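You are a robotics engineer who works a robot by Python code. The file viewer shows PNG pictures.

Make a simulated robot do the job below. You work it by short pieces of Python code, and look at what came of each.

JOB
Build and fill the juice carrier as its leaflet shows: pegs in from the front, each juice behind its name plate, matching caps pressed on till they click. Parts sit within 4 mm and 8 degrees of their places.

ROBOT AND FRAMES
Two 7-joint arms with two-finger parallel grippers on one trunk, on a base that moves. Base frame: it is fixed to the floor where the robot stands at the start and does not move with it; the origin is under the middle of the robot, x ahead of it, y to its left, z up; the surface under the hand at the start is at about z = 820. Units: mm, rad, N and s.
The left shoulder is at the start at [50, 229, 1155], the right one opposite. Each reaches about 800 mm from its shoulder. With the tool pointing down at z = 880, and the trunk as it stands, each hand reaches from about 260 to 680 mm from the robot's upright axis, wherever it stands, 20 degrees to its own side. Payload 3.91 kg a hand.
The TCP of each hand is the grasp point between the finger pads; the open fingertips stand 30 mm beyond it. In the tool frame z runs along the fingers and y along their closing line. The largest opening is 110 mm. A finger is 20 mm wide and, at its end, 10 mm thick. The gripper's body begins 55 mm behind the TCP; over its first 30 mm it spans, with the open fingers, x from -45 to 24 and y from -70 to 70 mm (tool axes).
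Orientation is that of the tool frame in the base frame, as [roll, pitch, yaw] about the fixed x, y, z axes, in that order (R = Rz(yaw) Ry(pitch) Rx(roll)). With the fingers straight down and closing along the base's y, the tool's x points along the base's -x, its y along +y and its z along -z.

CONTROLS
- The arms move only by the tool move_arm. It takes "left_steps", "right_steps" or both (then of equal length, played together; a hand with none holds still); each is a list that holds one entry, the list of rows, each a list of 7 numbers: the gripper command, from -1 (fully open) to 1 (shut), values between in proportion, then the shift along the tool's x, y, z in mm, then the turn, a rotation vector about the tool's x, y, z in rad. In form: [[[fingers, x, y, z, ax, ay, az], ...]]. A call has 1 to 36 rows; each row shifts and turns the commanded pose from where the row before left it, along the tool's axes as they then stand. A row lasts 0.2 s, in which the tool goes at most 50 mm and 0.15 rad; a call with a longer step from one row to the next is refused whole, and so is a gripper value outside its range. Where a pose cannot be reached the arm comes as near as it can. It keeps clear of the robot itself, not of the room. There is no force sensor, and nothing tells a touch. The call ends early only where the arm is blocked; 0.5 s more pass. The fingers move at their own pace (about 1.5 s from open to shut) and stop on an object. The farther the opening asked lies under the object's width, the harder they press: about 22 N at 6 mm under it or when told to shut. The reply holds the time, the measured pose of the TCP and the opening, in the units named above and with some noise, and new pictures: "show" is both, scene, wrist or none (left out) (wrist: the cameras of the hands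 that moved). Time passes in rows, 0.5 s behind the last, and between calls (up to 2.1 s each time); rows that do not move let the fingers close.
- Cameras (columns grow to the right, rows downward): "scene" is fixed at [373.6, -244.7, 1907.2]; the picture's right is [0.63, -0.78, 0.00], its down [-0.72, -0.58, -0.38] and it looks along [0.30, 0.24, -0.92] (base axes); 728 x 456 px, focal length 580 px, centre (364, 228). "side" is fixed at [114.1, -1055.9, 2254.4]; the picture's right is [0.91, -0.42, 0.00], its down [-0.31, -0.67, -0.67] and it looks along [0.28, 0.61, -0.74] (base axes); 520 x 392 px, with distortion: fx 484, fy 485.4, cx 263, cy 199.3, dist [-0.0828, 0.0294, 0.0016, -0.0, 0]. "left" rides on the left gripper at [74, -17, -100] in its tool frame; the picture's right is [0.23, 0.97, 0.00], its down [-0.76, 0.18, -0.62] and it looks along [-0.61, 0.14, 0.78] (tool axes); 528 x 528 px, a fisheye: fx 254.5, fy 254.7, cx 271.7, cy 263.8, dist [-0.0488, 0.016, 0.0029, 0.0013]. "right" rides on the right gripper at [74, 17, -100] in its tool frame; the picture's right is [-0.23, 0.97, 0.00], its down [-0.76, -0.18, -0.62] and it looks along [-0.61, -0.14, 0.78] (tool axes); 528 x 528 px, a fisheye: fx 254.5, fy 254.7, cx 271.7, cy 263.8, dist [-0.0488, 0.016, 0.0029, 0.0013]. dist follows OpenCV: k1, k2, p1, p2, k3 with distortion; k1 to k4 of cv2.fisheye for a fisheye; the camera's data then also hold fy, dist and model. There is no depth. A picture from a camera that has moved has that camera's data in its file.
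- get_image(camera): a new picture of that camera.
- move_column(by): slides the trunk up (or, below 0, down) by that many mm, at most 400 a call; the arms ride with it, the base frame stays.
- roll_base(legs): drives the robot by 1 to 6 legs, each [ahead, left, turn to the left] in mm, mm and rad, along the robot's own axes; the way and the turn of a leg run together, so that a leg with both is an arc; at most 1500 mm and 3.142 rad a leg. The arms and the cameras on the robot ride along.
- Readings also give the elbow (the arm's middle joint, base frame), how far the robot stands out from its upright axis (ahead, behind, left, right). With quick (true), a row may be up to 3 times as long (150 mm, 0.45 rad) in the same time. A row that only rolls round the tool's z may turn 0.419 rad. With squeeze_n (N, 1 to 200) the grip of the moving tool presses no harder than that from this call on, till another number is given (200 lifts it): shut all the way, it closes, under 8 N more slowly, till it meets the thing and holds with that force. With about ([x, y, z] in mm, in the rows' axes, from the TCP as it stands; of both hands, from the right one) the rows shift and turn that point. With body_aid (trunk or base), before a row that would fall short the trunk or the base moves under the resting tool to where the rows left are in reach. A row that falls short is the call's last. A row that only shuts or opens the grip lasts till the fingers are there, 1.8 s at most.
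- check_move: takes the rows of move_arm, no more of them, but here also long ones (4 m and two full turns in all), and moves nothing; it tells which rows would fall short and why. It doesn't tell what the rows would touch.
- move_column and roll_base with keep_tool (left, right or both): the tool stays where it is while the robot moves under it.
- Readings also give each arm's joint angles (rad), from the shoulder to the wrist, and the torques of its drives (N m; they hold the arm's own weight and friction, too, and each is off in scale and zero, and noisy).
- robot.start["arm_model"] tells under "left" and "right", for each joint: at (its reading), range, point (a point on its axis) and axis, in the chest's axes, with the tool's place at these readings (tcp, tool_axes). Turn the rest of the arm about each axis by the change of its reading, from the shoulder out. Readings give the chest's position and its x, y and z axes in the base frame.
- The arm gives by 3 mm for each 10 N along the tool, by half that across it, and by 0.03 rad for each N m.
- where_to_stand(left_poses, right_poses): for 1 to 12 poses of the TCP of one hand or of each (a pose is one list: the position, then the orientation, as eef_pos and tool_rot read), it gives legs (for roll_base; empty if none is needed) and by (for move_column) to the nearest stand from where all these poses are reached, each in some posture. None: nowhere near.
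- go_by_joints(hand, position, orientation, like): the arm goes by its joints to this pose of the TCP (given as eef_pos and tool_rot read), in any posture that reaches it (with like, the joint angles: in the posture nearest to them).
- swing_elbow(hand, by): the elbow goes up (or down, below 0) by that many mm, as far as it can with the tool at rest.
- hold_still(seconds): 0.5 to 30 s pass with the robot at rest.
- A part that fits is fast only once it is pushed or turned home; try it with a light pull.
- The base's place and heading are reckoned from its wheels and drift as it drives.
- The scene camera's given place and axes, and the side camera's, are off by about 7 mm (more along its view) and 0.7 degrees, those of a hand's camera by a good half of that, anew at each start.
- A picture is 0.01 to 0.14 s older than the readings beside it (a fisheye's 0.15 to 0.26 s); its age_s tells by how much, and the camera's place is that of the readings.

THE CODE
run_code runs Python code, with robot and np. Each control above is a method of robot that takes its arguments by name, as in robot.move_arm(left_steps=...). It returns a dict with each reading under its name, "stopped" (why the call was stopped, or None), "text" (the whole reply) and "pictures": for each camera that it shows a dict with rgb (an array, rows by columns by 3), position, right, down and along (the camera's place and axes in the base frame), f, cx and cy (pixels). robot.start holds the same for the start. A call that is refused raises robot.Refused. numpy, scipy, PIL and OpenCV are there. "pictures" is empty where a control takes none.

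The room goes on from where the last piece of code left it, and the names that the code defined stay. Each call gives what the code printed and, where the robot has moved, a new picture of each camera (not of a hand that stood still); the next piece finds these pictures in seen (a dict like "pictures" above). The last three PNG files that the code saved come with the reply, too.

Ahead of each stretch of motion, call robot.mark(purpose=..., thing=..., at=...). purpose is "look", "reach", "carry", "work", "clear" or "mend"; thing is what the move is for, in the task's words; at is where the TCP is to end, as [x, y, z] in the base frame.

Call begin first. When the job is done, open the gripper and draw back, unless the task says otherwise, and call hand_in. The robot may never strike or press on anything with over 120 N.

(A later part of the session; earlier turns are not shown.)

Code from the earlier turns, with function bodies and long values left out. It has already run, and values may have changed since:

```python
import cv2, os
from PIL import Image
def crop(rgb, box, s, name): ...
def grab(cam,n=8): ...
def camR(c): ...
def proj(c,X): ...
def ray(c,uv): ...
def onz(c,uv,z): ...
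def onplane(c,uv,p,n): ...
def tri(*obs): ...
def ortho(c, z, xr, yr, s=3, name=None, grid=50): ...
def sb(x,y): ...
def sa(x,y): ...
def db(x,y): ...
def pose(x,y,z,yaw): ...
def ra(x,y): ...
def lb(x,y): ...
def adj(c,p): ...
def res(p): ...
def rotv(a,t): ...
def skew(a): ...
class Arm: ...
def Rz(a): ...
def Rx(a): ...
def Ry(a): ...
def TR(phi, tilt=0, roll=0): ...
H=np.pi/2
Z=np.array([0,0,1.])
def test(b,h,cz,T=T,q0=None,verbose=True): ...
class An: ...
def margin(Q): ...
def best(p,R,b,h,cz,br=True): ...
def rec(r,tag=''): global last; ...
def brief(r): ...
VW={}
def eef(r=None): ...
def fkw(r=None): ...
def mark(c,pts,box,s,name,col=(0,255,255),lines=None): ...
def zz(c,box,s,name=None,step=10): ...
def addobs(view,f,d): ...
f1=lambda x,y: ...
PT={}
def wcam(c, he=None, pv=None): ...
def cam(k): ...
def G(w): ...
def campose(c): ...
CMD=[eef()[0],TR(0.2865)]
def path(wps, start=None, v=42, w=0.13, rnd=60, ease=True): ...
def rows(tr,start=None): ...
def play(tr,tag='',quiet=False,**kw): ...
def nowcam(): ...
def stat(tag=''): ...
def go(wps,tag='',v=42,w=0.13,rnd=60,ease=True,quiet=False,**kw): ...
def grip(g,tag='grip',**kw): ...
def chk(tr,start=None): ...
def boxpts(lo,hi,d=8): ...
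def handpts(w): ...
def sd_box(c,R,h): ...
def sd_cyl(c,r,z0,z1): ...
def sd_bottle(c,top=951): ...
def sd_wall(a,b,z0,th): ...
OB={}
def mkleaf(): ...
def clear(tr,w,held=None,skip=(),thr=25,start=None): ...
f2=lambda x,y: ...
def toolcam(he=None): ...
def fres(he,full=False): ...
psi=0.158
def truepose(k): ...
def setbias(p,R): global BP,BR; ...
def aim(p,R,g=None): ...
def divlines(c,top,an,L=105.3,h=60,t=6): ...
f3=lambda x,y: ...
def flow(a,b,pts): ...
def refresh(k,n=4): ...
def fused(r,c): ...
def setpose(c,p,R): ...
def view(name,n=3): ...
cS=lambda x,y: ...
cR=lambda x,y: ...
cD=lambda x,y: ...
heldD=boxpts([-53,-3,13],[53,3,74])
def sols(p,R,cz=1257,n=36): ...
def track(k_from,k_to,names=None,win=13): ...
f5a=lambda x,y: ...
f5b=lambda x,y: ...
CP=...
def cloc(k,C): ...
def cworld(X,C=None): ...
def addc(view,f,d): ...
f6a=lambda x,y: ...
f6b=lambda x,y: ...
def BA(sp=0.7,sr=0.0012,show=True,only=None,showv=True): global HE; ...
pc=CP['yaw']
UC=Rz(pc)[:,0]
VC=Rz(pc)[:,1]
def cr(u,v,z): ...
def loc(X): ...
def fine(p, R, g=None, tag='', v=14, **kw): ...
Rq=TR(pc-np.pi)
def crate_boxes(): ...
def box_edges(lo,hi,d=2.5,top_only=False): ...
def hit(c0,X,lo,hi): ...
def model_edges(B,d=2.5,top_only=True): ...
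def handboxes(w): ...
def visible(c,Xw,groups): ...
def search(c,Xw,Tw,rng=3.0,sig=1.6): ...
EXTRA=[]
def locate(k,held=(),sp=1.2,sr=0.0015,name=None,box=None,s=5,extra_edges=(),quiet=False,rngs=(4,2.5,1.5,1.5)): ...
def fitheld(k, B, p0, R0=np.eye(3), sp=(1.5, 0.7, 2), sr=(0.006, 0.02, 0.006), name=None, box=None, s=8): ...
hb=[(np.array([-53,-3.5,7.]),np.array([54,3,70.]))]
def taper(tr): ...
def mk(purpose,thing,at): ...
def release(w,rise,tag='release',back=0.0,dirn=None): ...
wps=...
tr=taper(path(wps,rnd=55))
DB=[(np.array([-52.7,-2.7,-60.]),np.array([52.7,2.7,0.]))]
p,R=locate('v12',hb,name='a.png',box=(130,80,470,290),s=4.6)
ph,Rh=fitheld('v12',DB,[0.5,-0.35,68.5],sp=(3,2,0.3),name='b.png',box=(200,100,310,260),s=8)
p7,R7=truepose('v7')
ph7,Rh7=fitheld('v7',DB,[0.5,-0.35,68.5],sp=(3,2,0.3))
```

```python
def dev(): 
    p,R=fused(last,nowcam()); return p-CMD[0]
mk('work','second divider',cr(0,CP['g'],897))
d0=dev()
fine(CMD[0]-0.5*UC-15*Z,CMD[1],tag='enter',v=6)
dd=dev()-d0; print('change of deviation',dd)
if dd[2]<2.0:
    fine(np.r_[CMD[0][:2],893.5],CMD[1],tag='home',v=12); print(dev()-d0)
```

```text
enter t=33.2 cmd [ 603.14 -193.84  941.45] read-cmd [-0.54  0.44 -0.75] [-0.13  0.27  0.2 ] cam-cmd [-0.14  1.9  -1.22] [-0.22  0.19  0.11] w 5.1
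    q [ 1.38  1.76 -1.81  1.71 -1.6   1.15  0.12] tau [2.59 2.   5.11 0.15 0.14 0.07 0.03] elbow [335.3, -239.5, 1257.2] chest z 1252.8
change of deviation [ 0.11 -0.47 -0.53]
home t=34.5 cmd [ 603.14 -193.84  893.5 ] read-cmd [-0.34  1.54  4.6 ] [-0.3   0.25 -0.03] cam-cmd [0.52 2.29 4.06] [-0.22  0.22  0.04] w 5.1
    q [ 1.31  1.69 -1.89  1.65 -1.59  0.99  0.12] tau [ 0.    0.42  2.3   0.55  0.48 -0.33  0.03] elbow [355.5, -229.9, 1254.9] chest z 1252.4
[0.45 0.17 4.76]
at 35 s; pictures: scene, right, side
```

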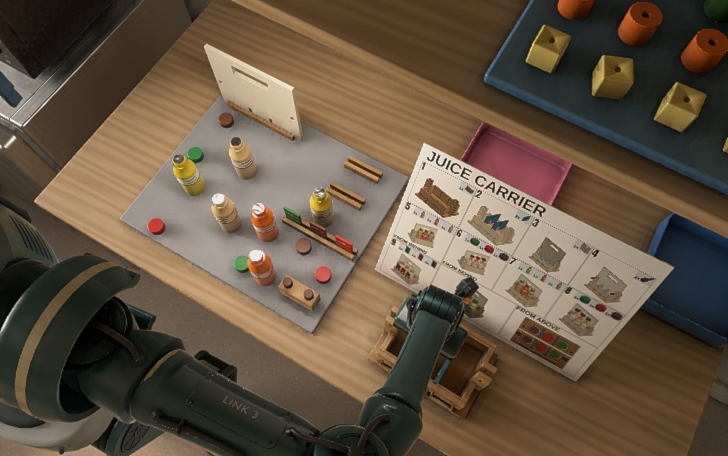

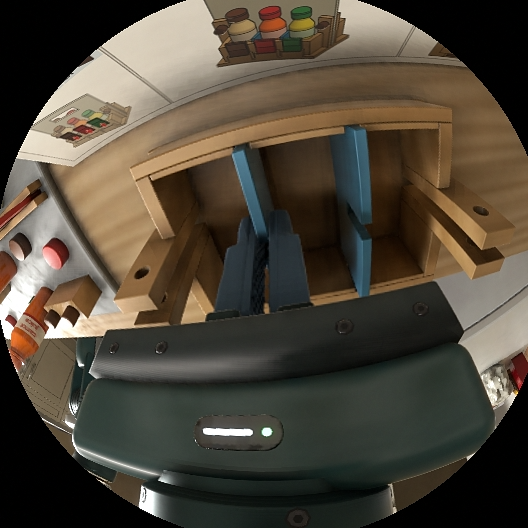

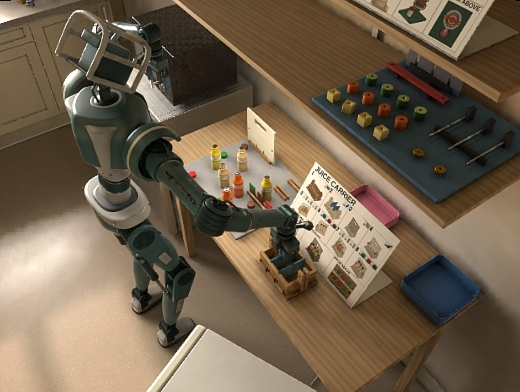

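```python
view('v13'); locate('v13',hb)
bL,bR=PT['bholeL'],PT['bholeR']; bc=(bL+bR)/2; ab=np.arctan2(bR[0]-bL[0],bL[1]-bR[1]); print(bL,bR,bc,ab,np.linalg.norm(bL-bR))
def faceview(c,s=5):
    a=np.arange(115,-115,-1/s); z=np.arange(1025,815,-1/s); A,Zz=np.meshgrid(a,z)
    X=np.r_[bc[:2],0]+A[...,None]*Rz(ab)[:,1]+Zz[...,None]*Z
    uv=proj(c,X).astype(np.float32); im=cv2.remap(c['rgb'],uv[...,0],uv[...,1],cv2.INTER_CUBIC)
    for zz_ in range(820,1025,20):
        cv2.putText(im,str(zz_),(2,int((1025-zz_)*s)+4),0,0.45,(0,255,255),1)
        for a_ in range(-100,101,20): cv2.drawMarker(im,(int((115-a_)*s),int((1025-zz_)*s)),(0,120,255),cv2.MARKER_CROSS,7,1)
    return im
Image.fromarray(faceview(cam('S'))).save('a.png'); Image.fromarray(faceview(cam('v1'))).save('b.png'); Image.fromarray(faceview(cam('R'))).save('c.png')
```

```text
locate v13 n 584 mad 0.32 corr [-0.02 -0.47 -1.81] [ 0.   -0.03  0.01] tool in crate [  0.41  26.37 895.76]
[758.92 452.94 910.06] [785.58 279.44 910.36] [772.25 366.19 910.21] 0.1524438243132344 175.54363326975724
at 35 s; pictures: a.png, b.png, c.png
```

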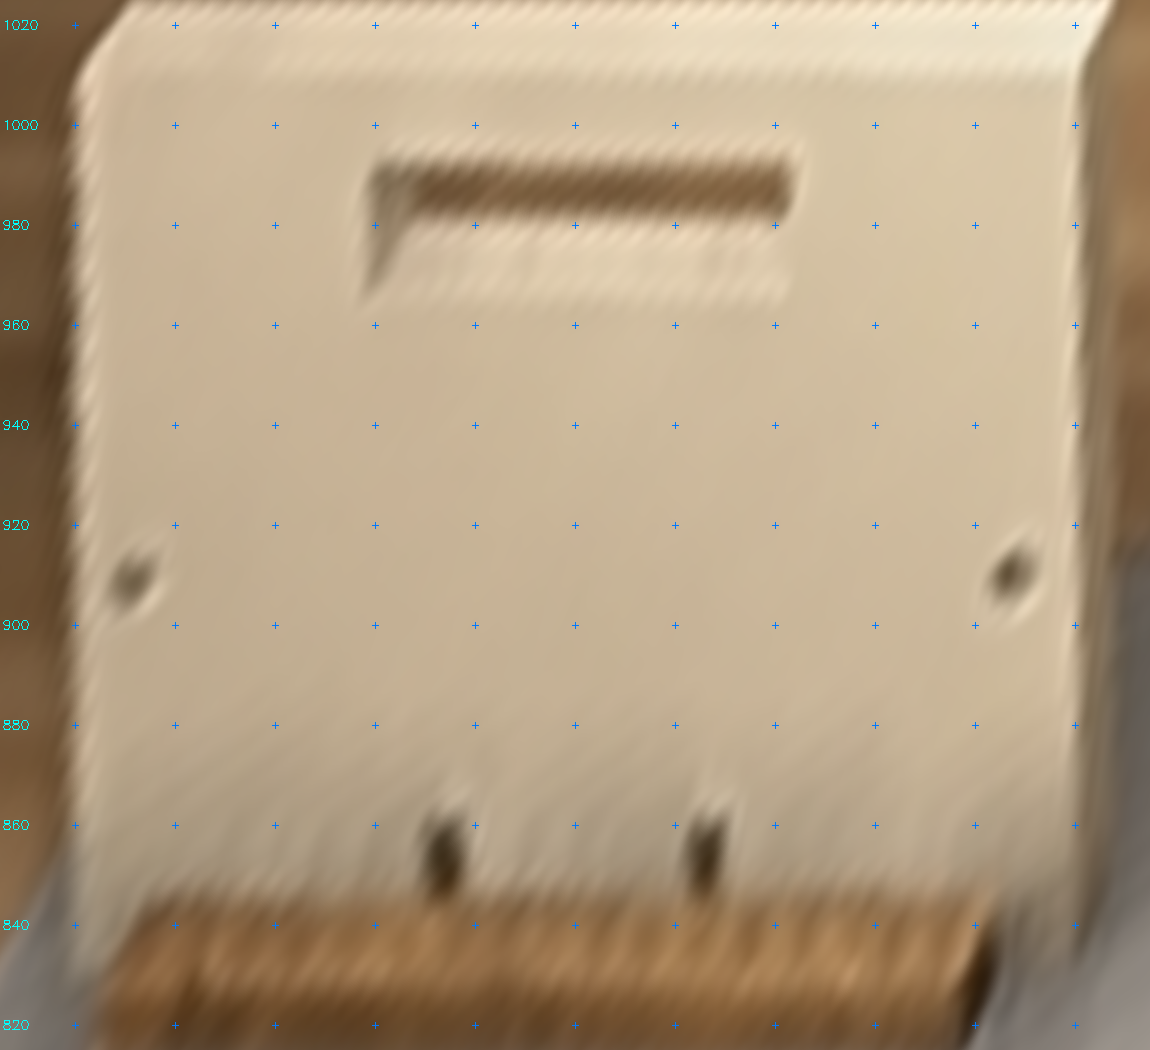

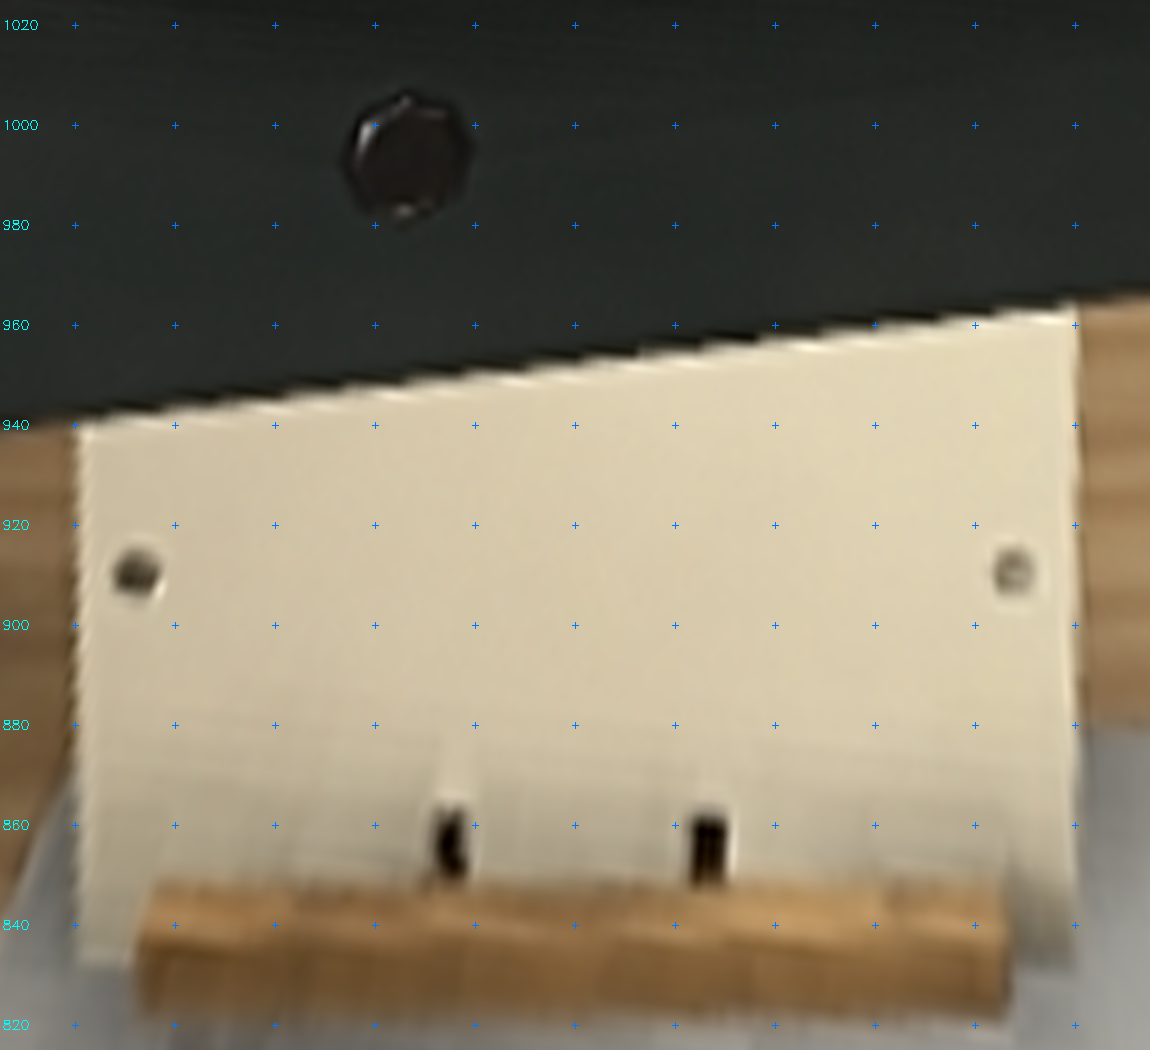

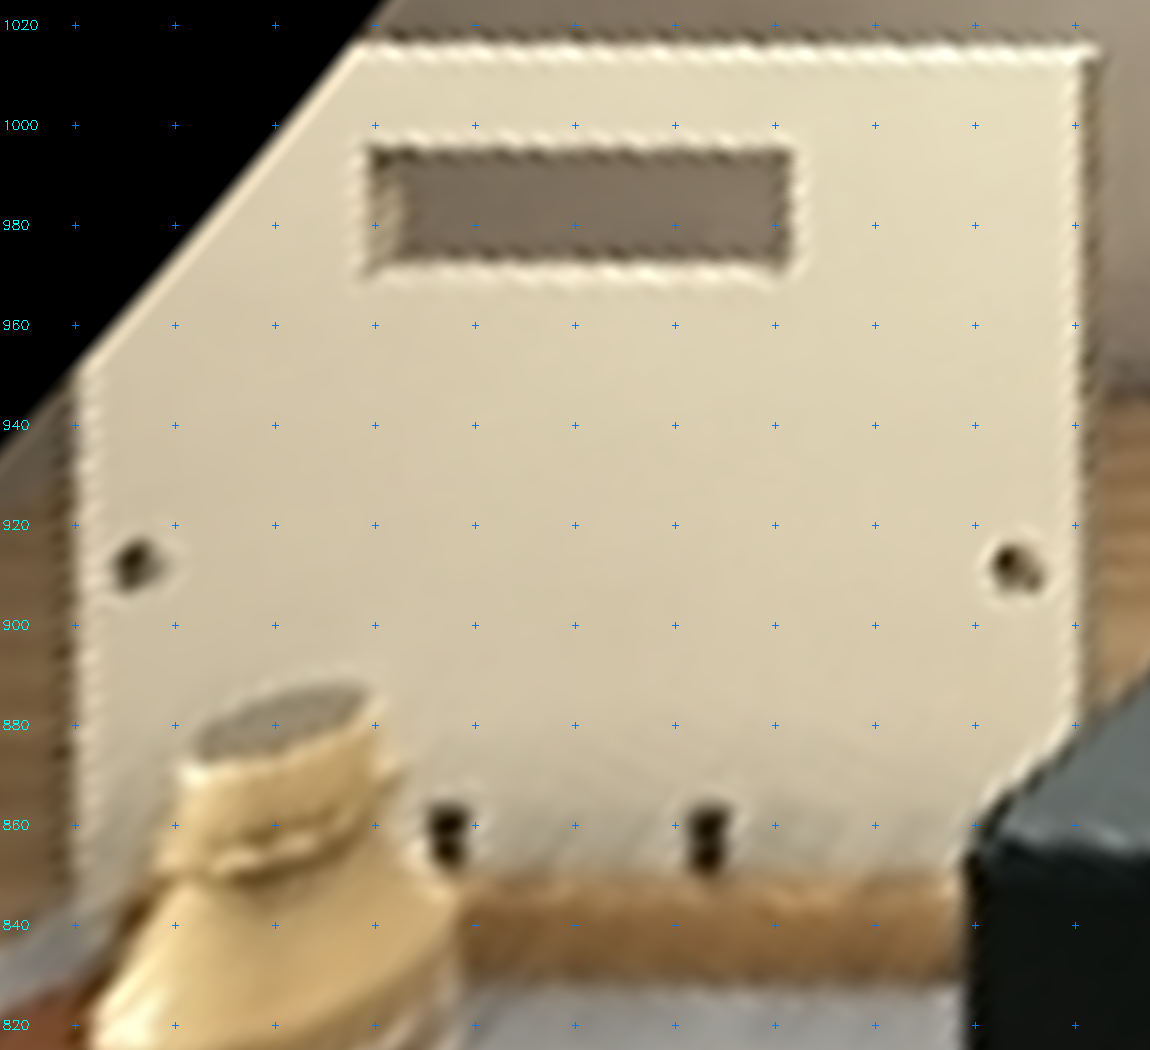

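```python
EXTRA[:]=[(np.array([-53,s*26.2-3.3,828.]),np.array([53,s*26.2+3.3,889.])) for s in (1,-1)]
bcen=bc+4*Rz(ab)[:,0]; OB['board']=sd_box(np.r_[bcen[:2],921],Rz(ab),np.array([4,100,90.]))
Rb=TR(ab-H); BP=np.array([-0.8,1.0,-0.3])
mk('clear','second divider',CMD[0]+60*Z)
release(32,55,back=3.5)
mk('reach','handle board',[bcen[0],bcen[1],982])
wps=[(np.r_[CMD[0][:2],1030],CMD[1]),([660,120,1085],TR(psi-H-0.45)),aim([bcen[0]-4,bcen[1],1095],Rb),aim([bcen[0],bcen[1],1050],Rb)]
tr=taper(path(wps,rnd=45)); clear(tr,32,thr=35); chk(tr)
```

```text
rows 22 near: {'fing/postL': (26.2, 0), 'fing/board': (14.7, 21)}
check: every row is in reach
at 36 s; pictures: scene, right, side
```

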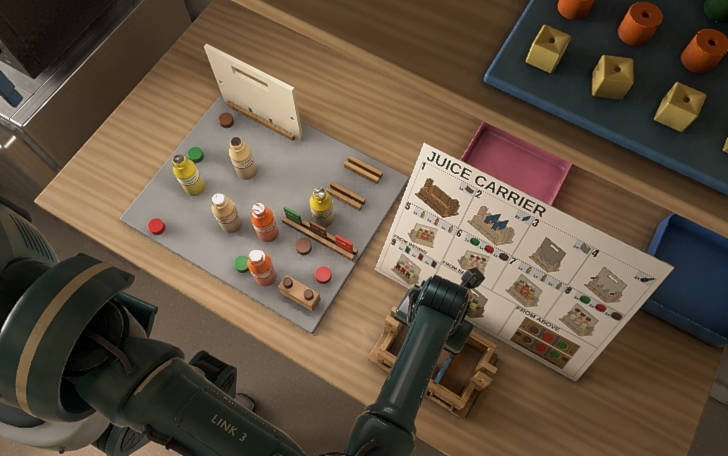

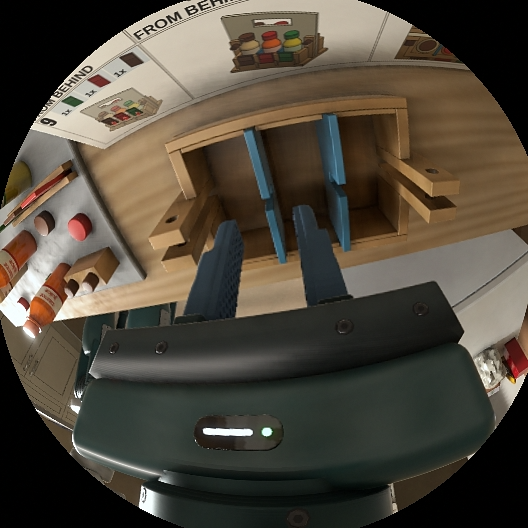

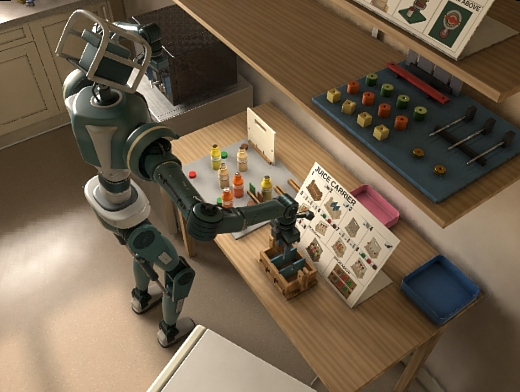

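```python
view('v14'); p,R=locate('v14')
zz(VW['v14'],(220,95,380,275),7,'a.png')
play(tr,'over board')
```

```text
locate v14 n 658 mad 0.26 corr [-0.16  0.07 -2.74] [-0.08  0.   -0.16] tool in crate [ -0.85  26.48 948.68]
over board t=41.1 cmd [ 777.   365.8 1050.3] read-cmd [-0.4 -0.2  0.7] [-0.02  0.15 -0.19] cam-cmd [0.21 0.15 0.03] [ 0.05 -0.03 -0.17] w 32.3
    q [ 1.54  0.15 -1.58  0.83 -1.58  1.54 -0.75] tau [19.17 -0.58  4.24  0.21  0.16 -0.1   0.03] elbow [591.4, 130.8, 1249.7] chest z 1257.3
at 41 s; pictures: scene, right, side, a.png
```

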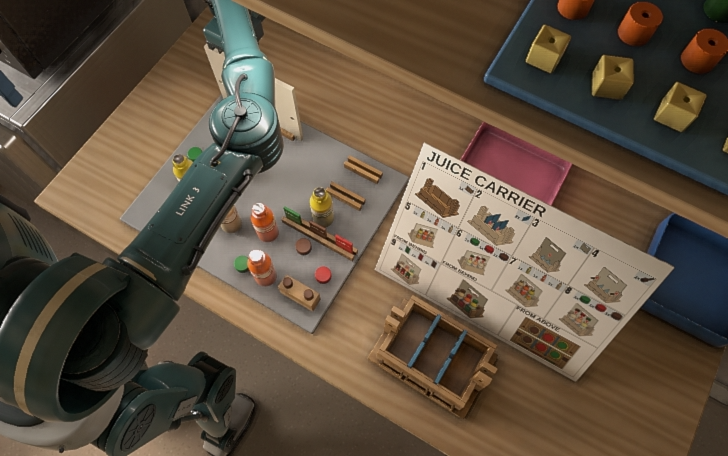

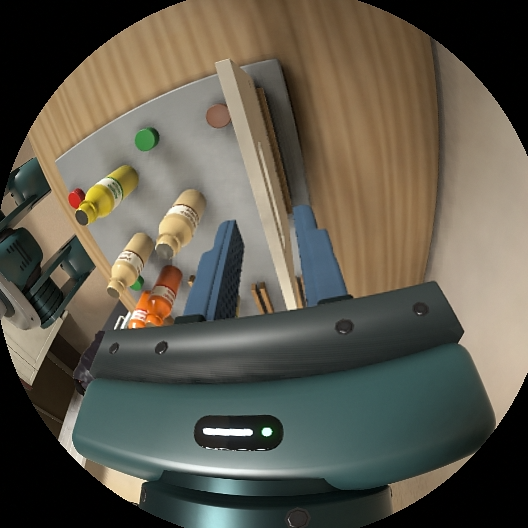

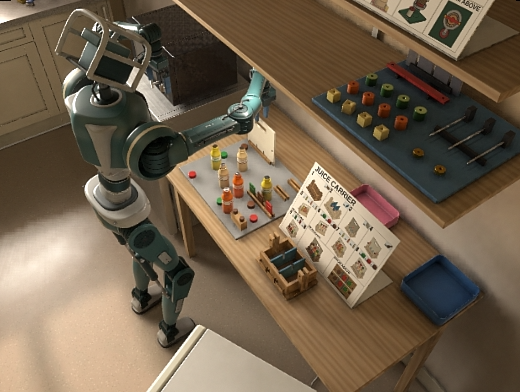

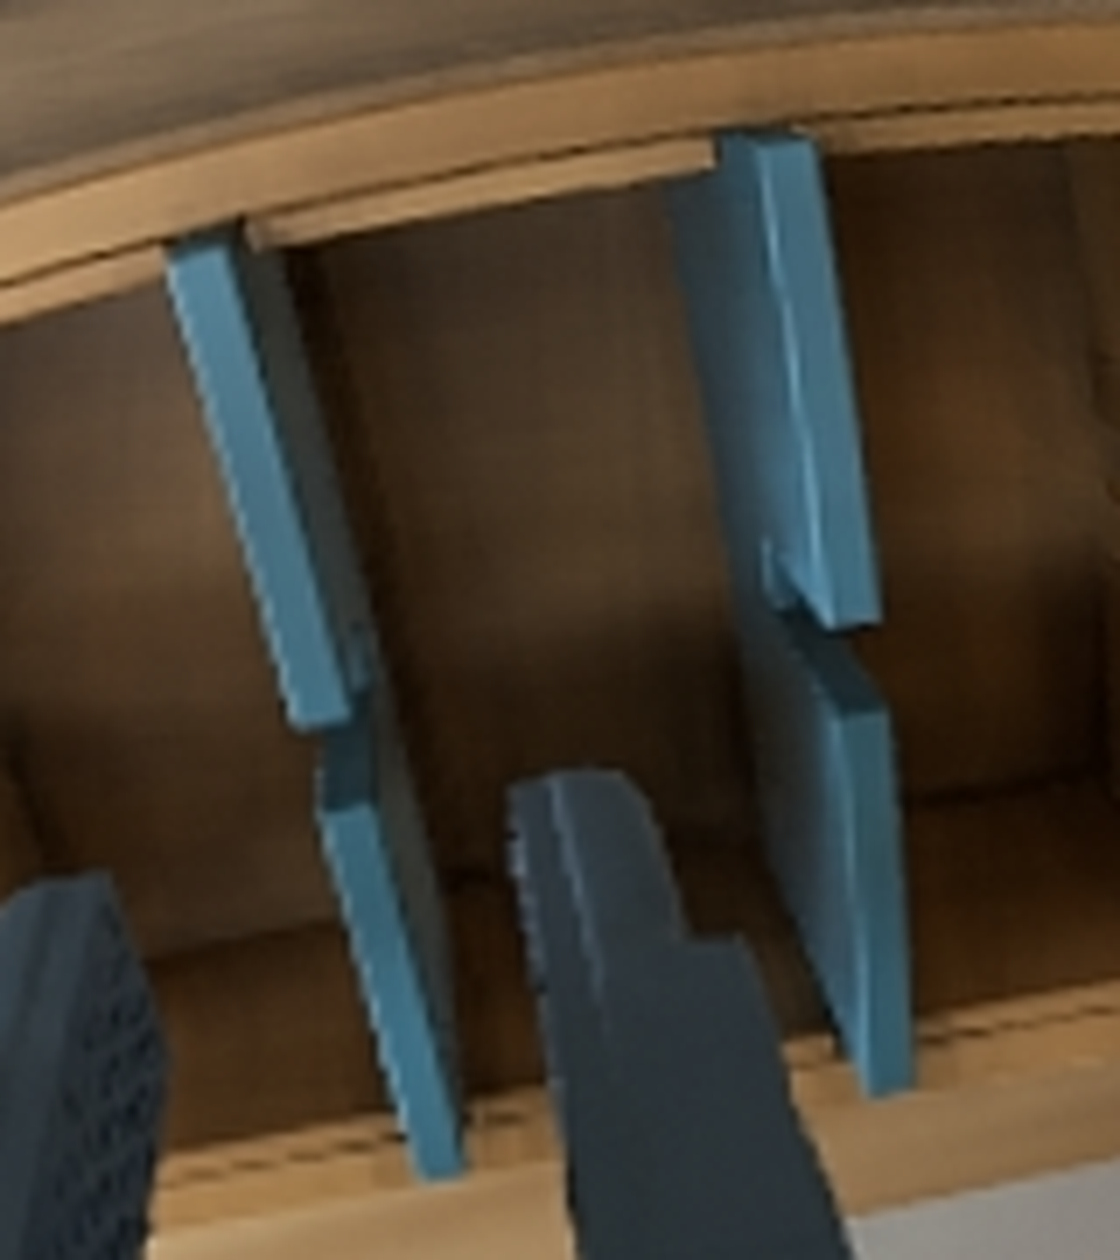

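```python
f14=lambda x,y:(220+x/7-0.5,95+y/7-0.5)
for n,xy in dict(Lback=(197,250),Ln1=(321,724),Ln2=(348,808),Lfront=(441,1175),Rback=(785,140),Rn1=(856,625),Rn2=(863,713),Rfront=(891,1093)).items(): print(n,loc(onz(cam('v14'),f14(*xy),888.7)))
v=view('v15')
def boardlines(p,R):
    o=[]
    for s in (-4,4):
        o.append([p+R@np.array(q) for q in [(100,s,0),(-100,s,0),(-100,s,-180),(100,s,-180),(100,s,0)]])
    return o
pb=np.r_[bcen[:2],831]
mark(cam('v15'),list(PT.values()),(30,40,340,340),5,'a.png',lines=boardlines(pb,Rb));
```

```text
Lback [ 53.36  25.86 888.7 ]
Ln1 [  4.68  26.39 888.7 ]
Ln2 [ -4.94  25.96 888.7 ]
Lfront [-52.73  26.35 888.7 ]
Rback [ 53.46 -27.   888.7 ]
Rn1 [  4.67 -26.94 888.7 ]
Rn2 [ -4.98 -26.67 888.7 ]
Rfront [-52.92 -26.39 888.7 ]
at 41 s; pictures: a.png
```

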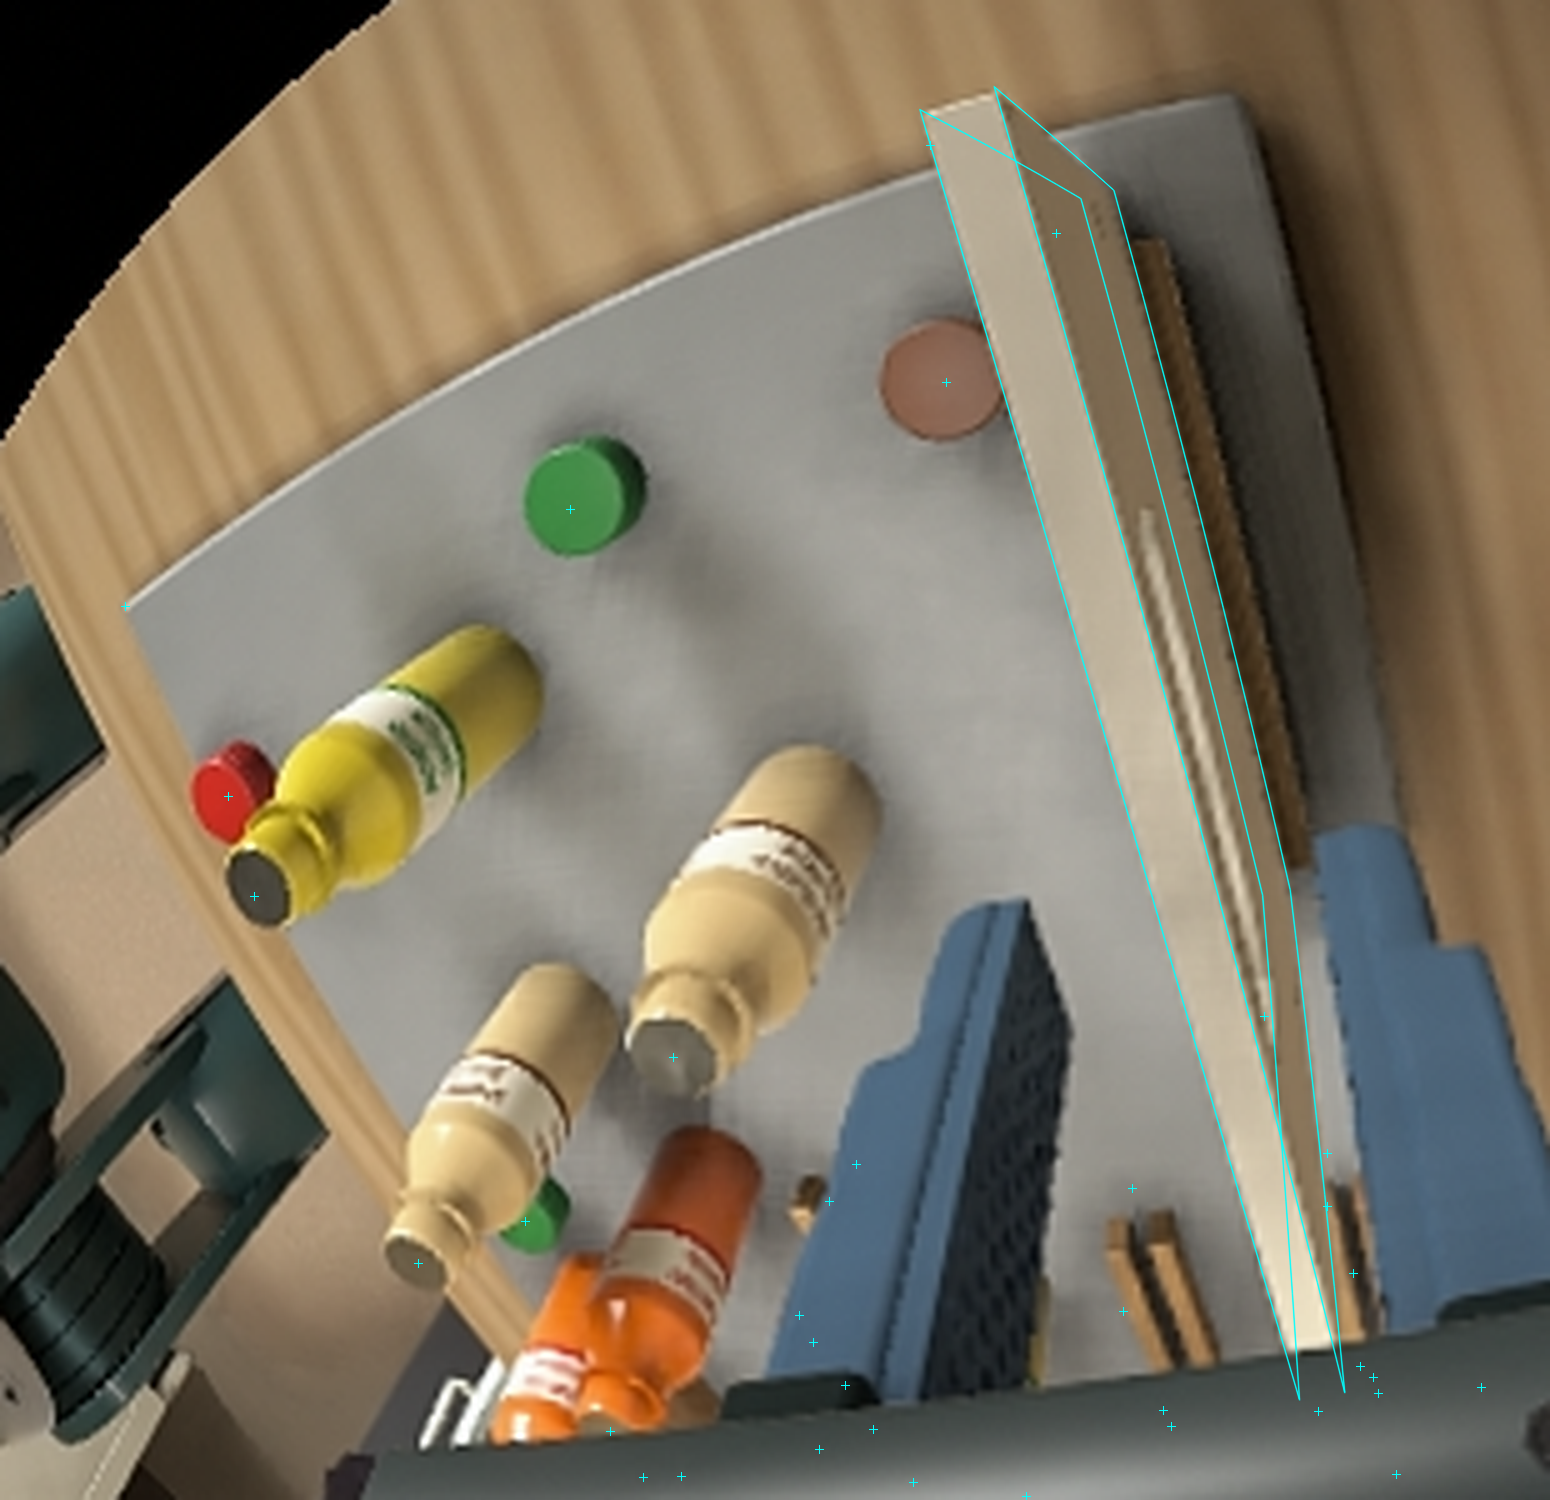

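```python
f15=lambda x,y:(30+x/5-0.5,40+y/5-0.5)
addobs('v15',f15,dict(greencap2=(575,503),browncap=(942,380),redcap=(223,800),yeltop=(258,888),be2top=(673,1055),be1top=(413,1260),matFL=(124,608)))
BB=[(np.array([-100,-4,-180.]),np.array([100,4,0.]))]
p,R=truepose('v15'); print(R.T@(pb-p))
ph,Rh=fitheld('v15',BB,R.T@(pb-p),R.T@Rb,sp=(2,2,1),sr=(0.01,0.002,0.005)); print(p+R@ph,p+R@(ph+Rh@[0,0,-180]))
tr=taper(path([(np.r_[CMD[0][:2],982],CMD[1])],v=30)); play(tr,'at board')
```

```text
[  0.71  -0.03 219.35]
held [  0.09  -0.41 219.13] [ 0.21 -0.01 -0.1 ] mad 0.12
[775.92 366.13 831.22] [ 776.59  366.25 1011.22]
at board t=42.6 cmd [777.  365.8 982. ] read-cmd [-0.6  1.4 -1. ] [-0.08  0.14 -0.19] cam-cmd [-0.27  0.45 -1.51] [-0.06  0.07 -0.18] w 32.3
    q [ 1.43  0.12 -1.61  0.77 -1.63  1.43 -0.78] tau [19.11 -0.15  3.89  0.43  0.16 -0.09  0.03] elbow [584.7, 138.8, 1214.8] chest z 1257.2
at 43 s; pictures: scene, right, side
```

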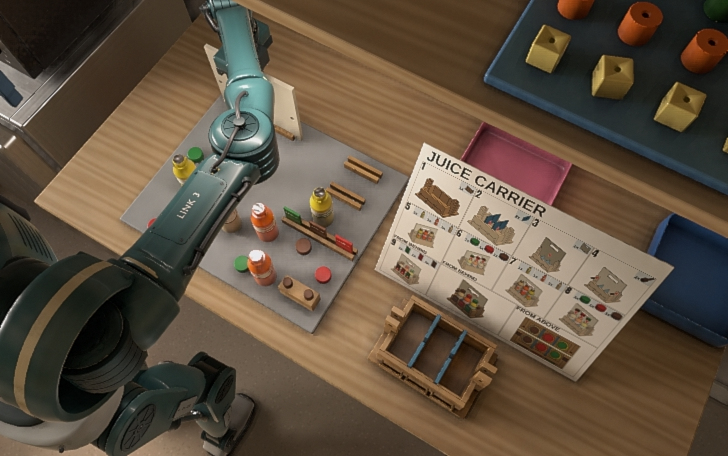

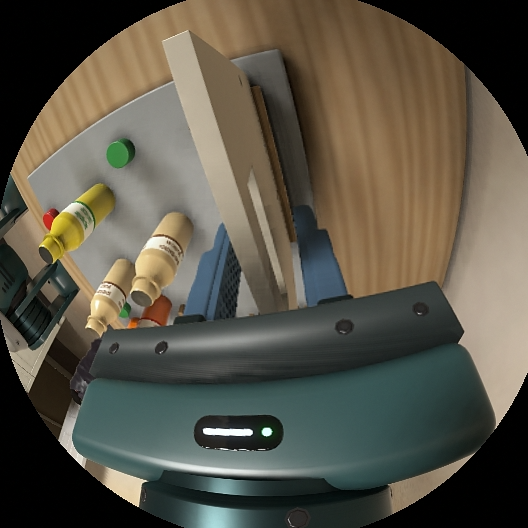

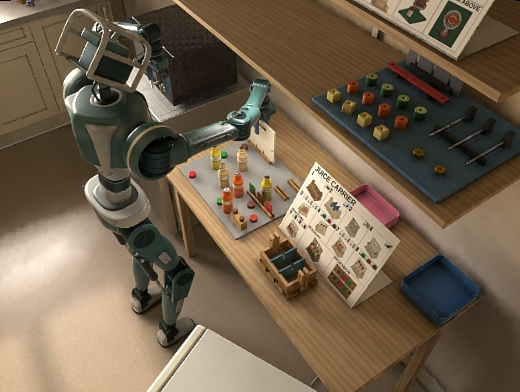

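```python
view('v16'); p,R=truepose('v16'); print(R.T@(pb-p))
ph,Rh=fitheld('v16',BB,R.T@(pb-p),R.T@Rb,sp=(2,2,1),sr=(0.01,0.002,0.005),name='a.png',box=(130,10,350,330),s=4.5); print(ph+Rh@[0,0,-150])
PHB=ph.copy()
heldB=boxpts([-100,-4,-30],[100,4,150],10)
Rb2=TR(pc-H)
wps=[(np.r_[CMD[0][:2],1130],CMD[1]),([630,130,1135],TR(psi-H)),(cr(0,0,1130),Rb2),(cr(0,0,1090),Rb2)]
tr=taper(path(wps,rnd=40,v=36)); clear(tr,8,heldB,skip=('board',),thr=40); chk(tr)
```

```text
[  0.19  -0.04 149.64]
held [  0.19  -1.25 151.26] [ 0.33  0.06 -0.12] mad 0.12
[-0.14 -0.63  1.26]
rows 26 near: {'held/table': (16.9, 0), 'up/shelf': (25.4, 12), 'held/be2top': (32.0, 8), 'held/yel2top': (35.2, 9), 'held/or2top': (33.6, 13), 'held/postL': (15.0, 25), 'held/postR': (15.0, 25)}
check: every row is in reach
at 43 s; pictures: scene, side, a.png
```

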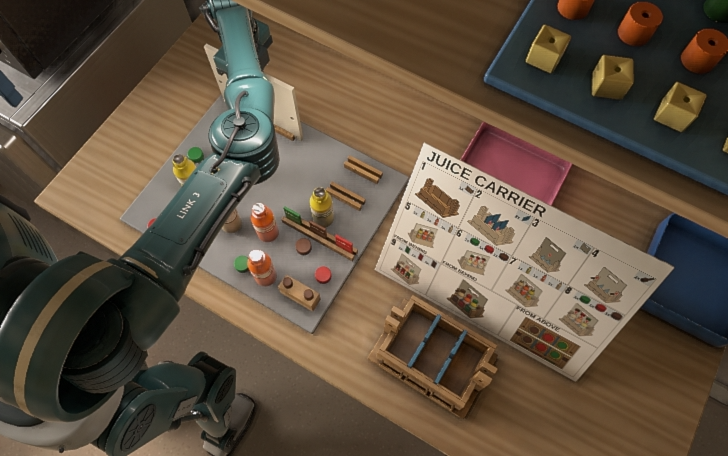

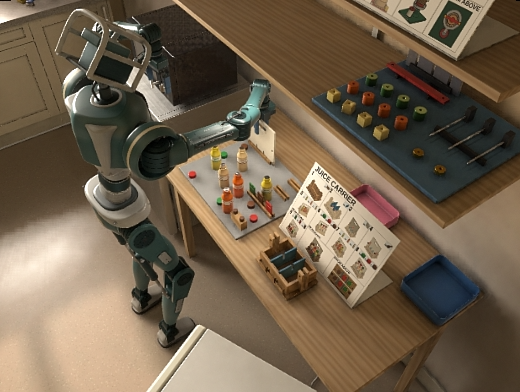

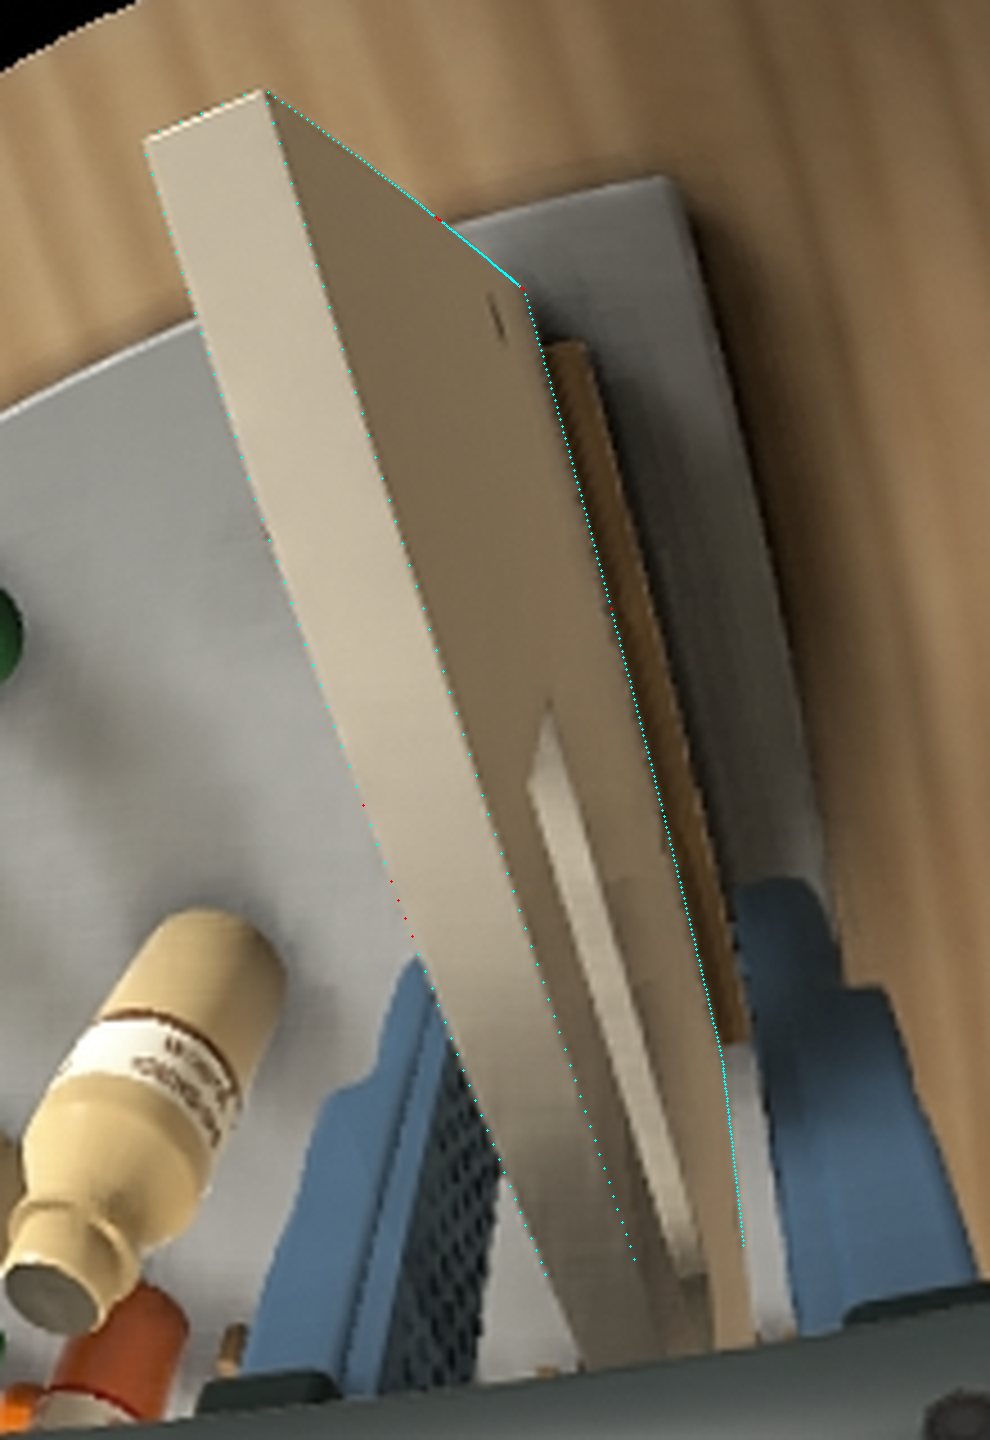

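```python
grip(1.0); OB.pop('board')
mk('carry','handle board',cr(0,0,979))
BP=np.array([-0.4,1.0,-2.2])
wps=[(np.r_[CMD[0][:2],1124],CMD[1]),([630,130,1126],TR(psi-H)),aim(cr(0,-0.3,1122),Rb2),aim(cr(0,-0.3,1084),Rb2)]
tr=taper(path(wps,rnd=35,v=36)); clear(tr,8,heldB,thr=30); play(tr,'over posts')
```

```text
grip t=43.4 cmd [777.  365.8 982. ] read-cmd [0.4 1.3 0.9] [-0.08  0.14 -0.19] cam-cmd [ 0.7   0.69 -0.06] [-0.03 -0.02 -0.09] w 7.6
    q [ 1.43  0.12 -1.61  0.77 -1.62  1.44 -0.78] tau [19.41 -1.03  4.   -0.16  0.16 -0.01 -0.02] elbow [584.6, 138.9, 1214.8] chest z 1257.2
rows 26 near: {'held/table': (16.8, 0), 'held/be2top': (24.2, 8), 'held/yel2top': (27.3, 9), 'held/or2top': (25.4, 13), 'held/postL': (11.2, 25), 'held/postR': (11.2, 25)}
over posts t=48.9 cmd [ 606.64 -220.08 1086.2 ] read-cmd [-0.34  1.18 -0.1 ] [-0.06  0.03 -0.19] cam-cmd [-0.22 -0.11 -0.22] [-0.05  0.14 -0.34] w 7.6
    q [ 1.63  1.85 -1.55  1.7  -1.58  1.66 -1.55] tau [ 2.44 -1.62  6.22 -0.17  0.25 -0.04 -0.03] elbow [307.8, -241.1, 1250.5] chest z 1254.7
at 49 s; pictures: scene, right, side
```

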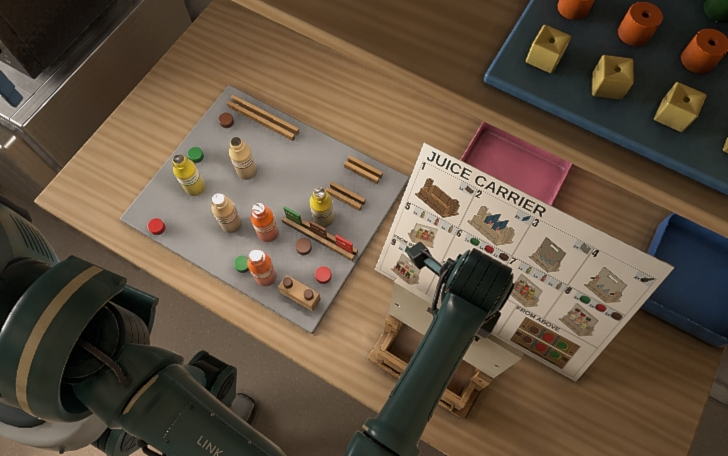

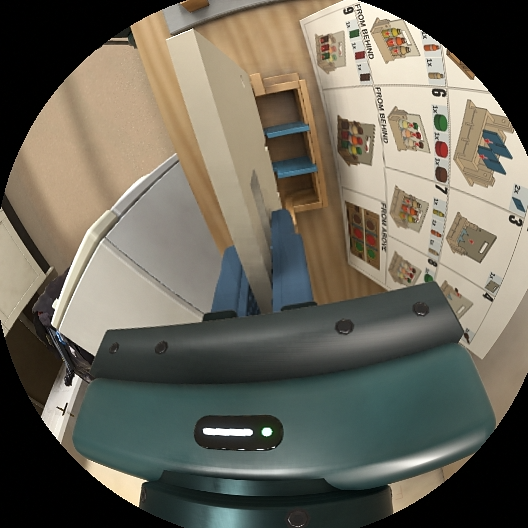

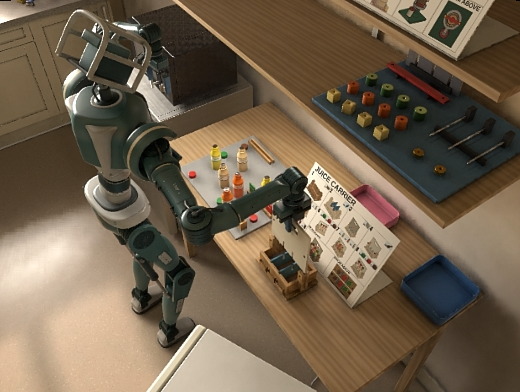

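```python
view('v17')
hB=[(np.array([-100,-4,-30.]),np.array([100,3,151.]))]
DIVS=[(np.array([a,vv-2.7,828.7]),np.array([b,vv+2.7,888.7])) for vv in (26.15,-26.8) for a,b in ((4.7,53.2),(-52.8,-4.95))]
EXTRA[:]=[]
p,R=locate('v17',hB,name='a.png',box=(220,55,345,245),s=7.5,extra_edges=DIVS)
ph,Rh=fitheld('v17',BB,[0.2,-0.3,150.5],sp=(2,2,0.7),sr=(0.01,0.004,0.005),name='b.png',box=(150,10,330,330),s=4.5)
for q in [(100,0,0),(-100,0,0),(100,0,-180),(-100,0,-180)]: print(loc(p+R@(ph+Rh@q)))
```

```text
locate v17 n 494 mad 0.25 corr [ 0.03  1.14 -0.94] [-0.   -0.04 -0.17] tool in crate [   0.2     0.53 1085.03]
held [ -0.36  -0.22 150.79] [0.13 0.02 0.03] mad 0.13
[  0.58 100.11 934.24]
[ -0.94 -99.88 934.23]
[   1.19  100.1  1114.24]
[  -0.33  -99.9  1114.23]
at 49 s; pictures: a.png, b.png
```

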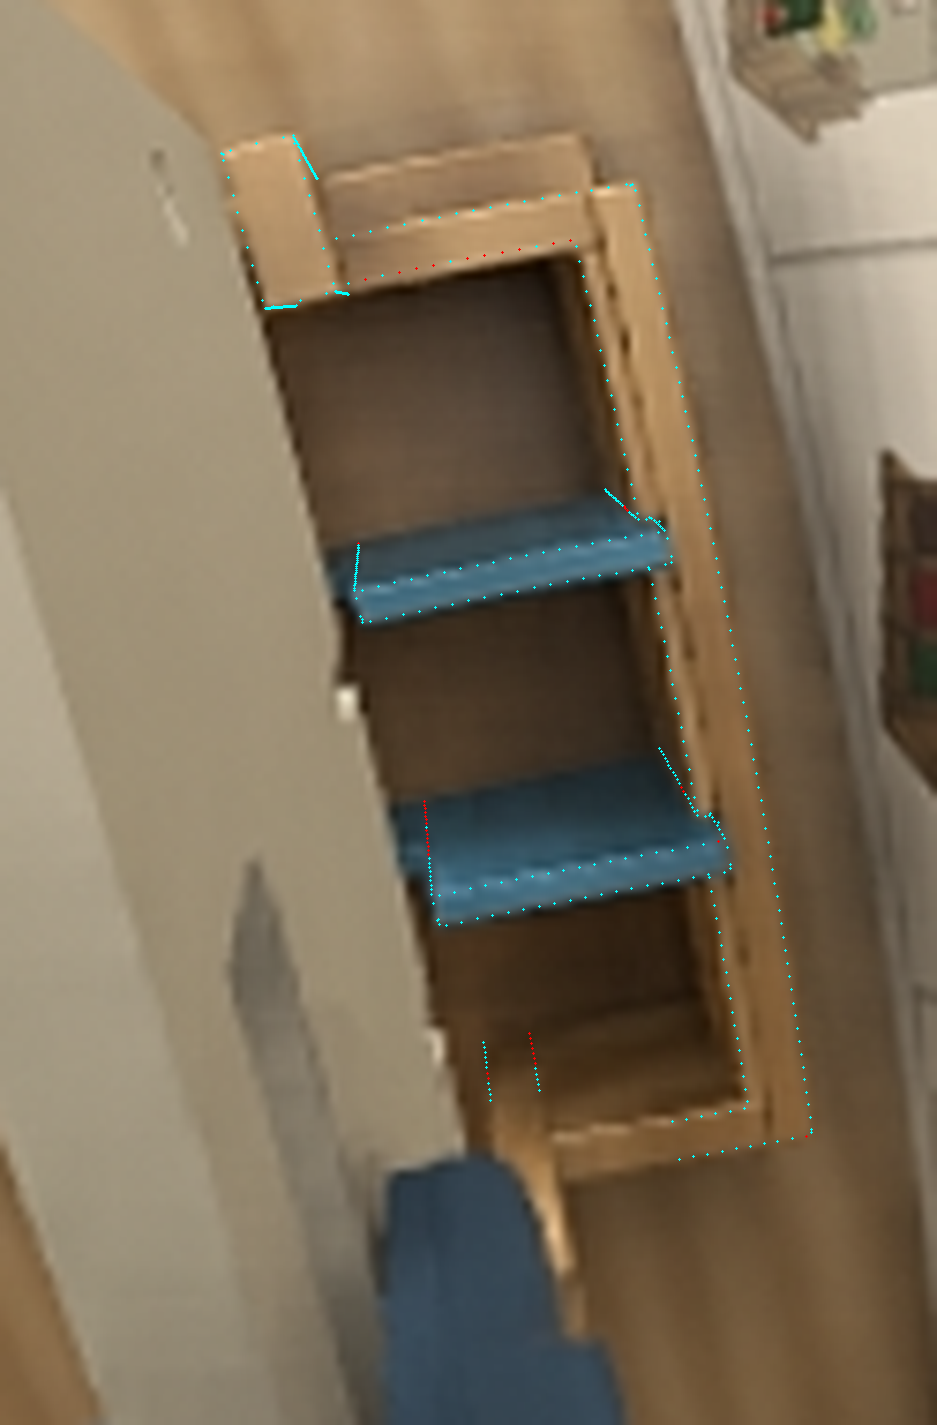

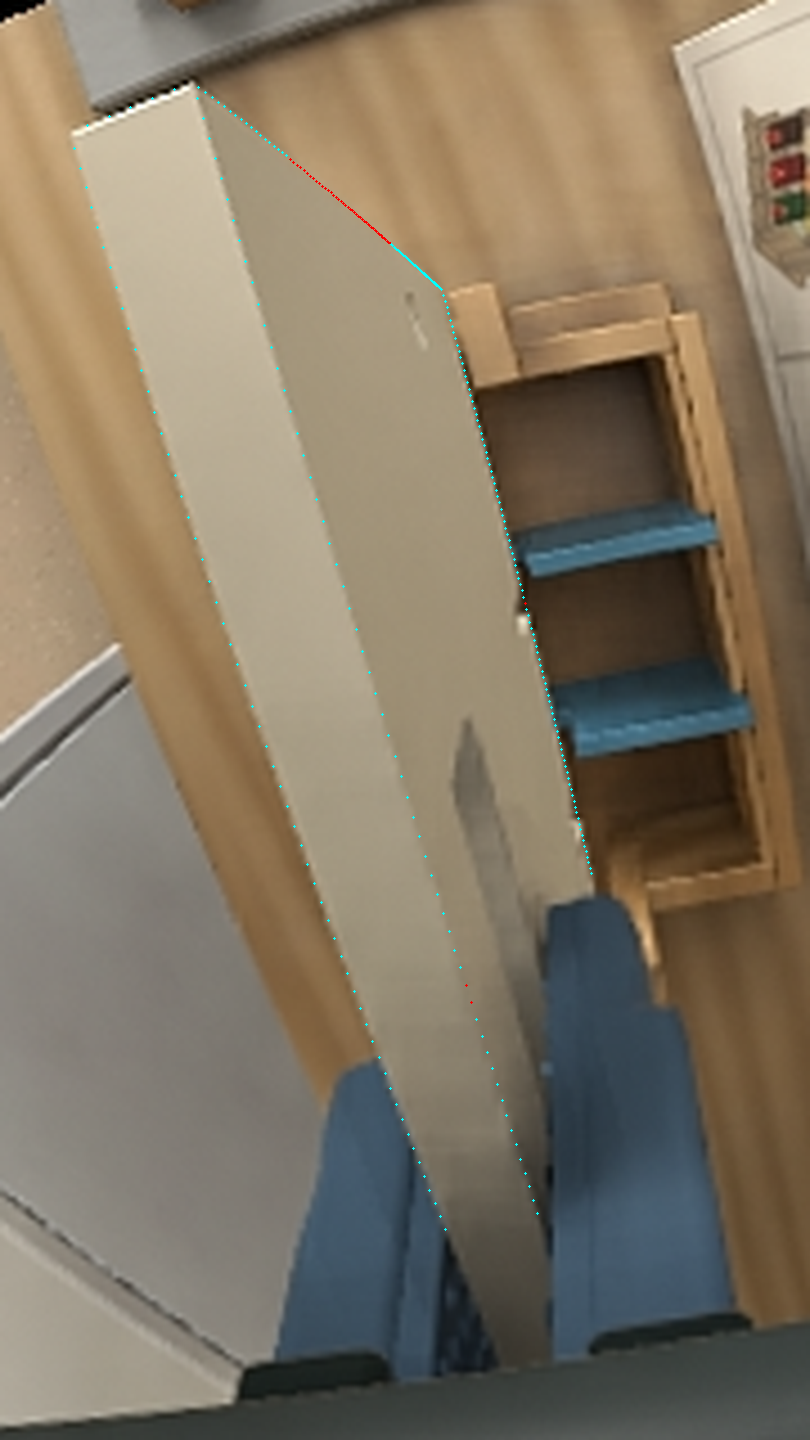

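```python
fine(CMD[0]+0.2*UC-0.4*VC-6*Z,Rz(0.0072)@CMD[1],tag='align',v=6)
def boardstate(k,hide=hB):
    view(k); p,R=locate(k,hide,extra_edges=DIVS)
    ph,Rh=fitheld(k,BB,[-0.3,-0.2,150.8],sp=(2,2,0.7),sr=(0.01,0.004,0.005))
    print([loc(p+R@(ph+Rh@q)) for q in [(100,0,0),(-100,0,0),(100,0,-180),(-100,0,-180)]])
boardstate('v18')
```

```text
align t=50.1 cmd [ 606.89 -220.45 1080.2 ] read-cmd [ 0.51  1.65 -0.7 ] [-0.03  0.2  -0.03] cam-cmd [0.42 0.   0.28] [ 0.03  0.19 -0.1 ] w 7.6
    q [ 1.62  1.85 -1.56  1.7  -1.58  1.63 -1.56] tau [ 2.61 -1.48  6.54 -0.15  0.21  0.05  0.03] elbow [307.8, -241.1, 1250.5] chest z 1254.7
locate v18 n 454 mad 0.26 corr [-3.98  0.17 -2.56] [-0.01 -0.72 -0.43] tool in crate [  -2.28   -0.15 1077.19]
held [ -0.33  -0.22 150.85] [0.13 0.02 0.03] mad 0.12
[array([ -0.86,  99.34, 926.27]), array([  -1.38, -100.66,  926.42]), array([  -2.1 ,   99.48, 1106.26]), array([  -2.62, -100.52, 1106.42])]
at 50 s; pictures: scene, right, side
```

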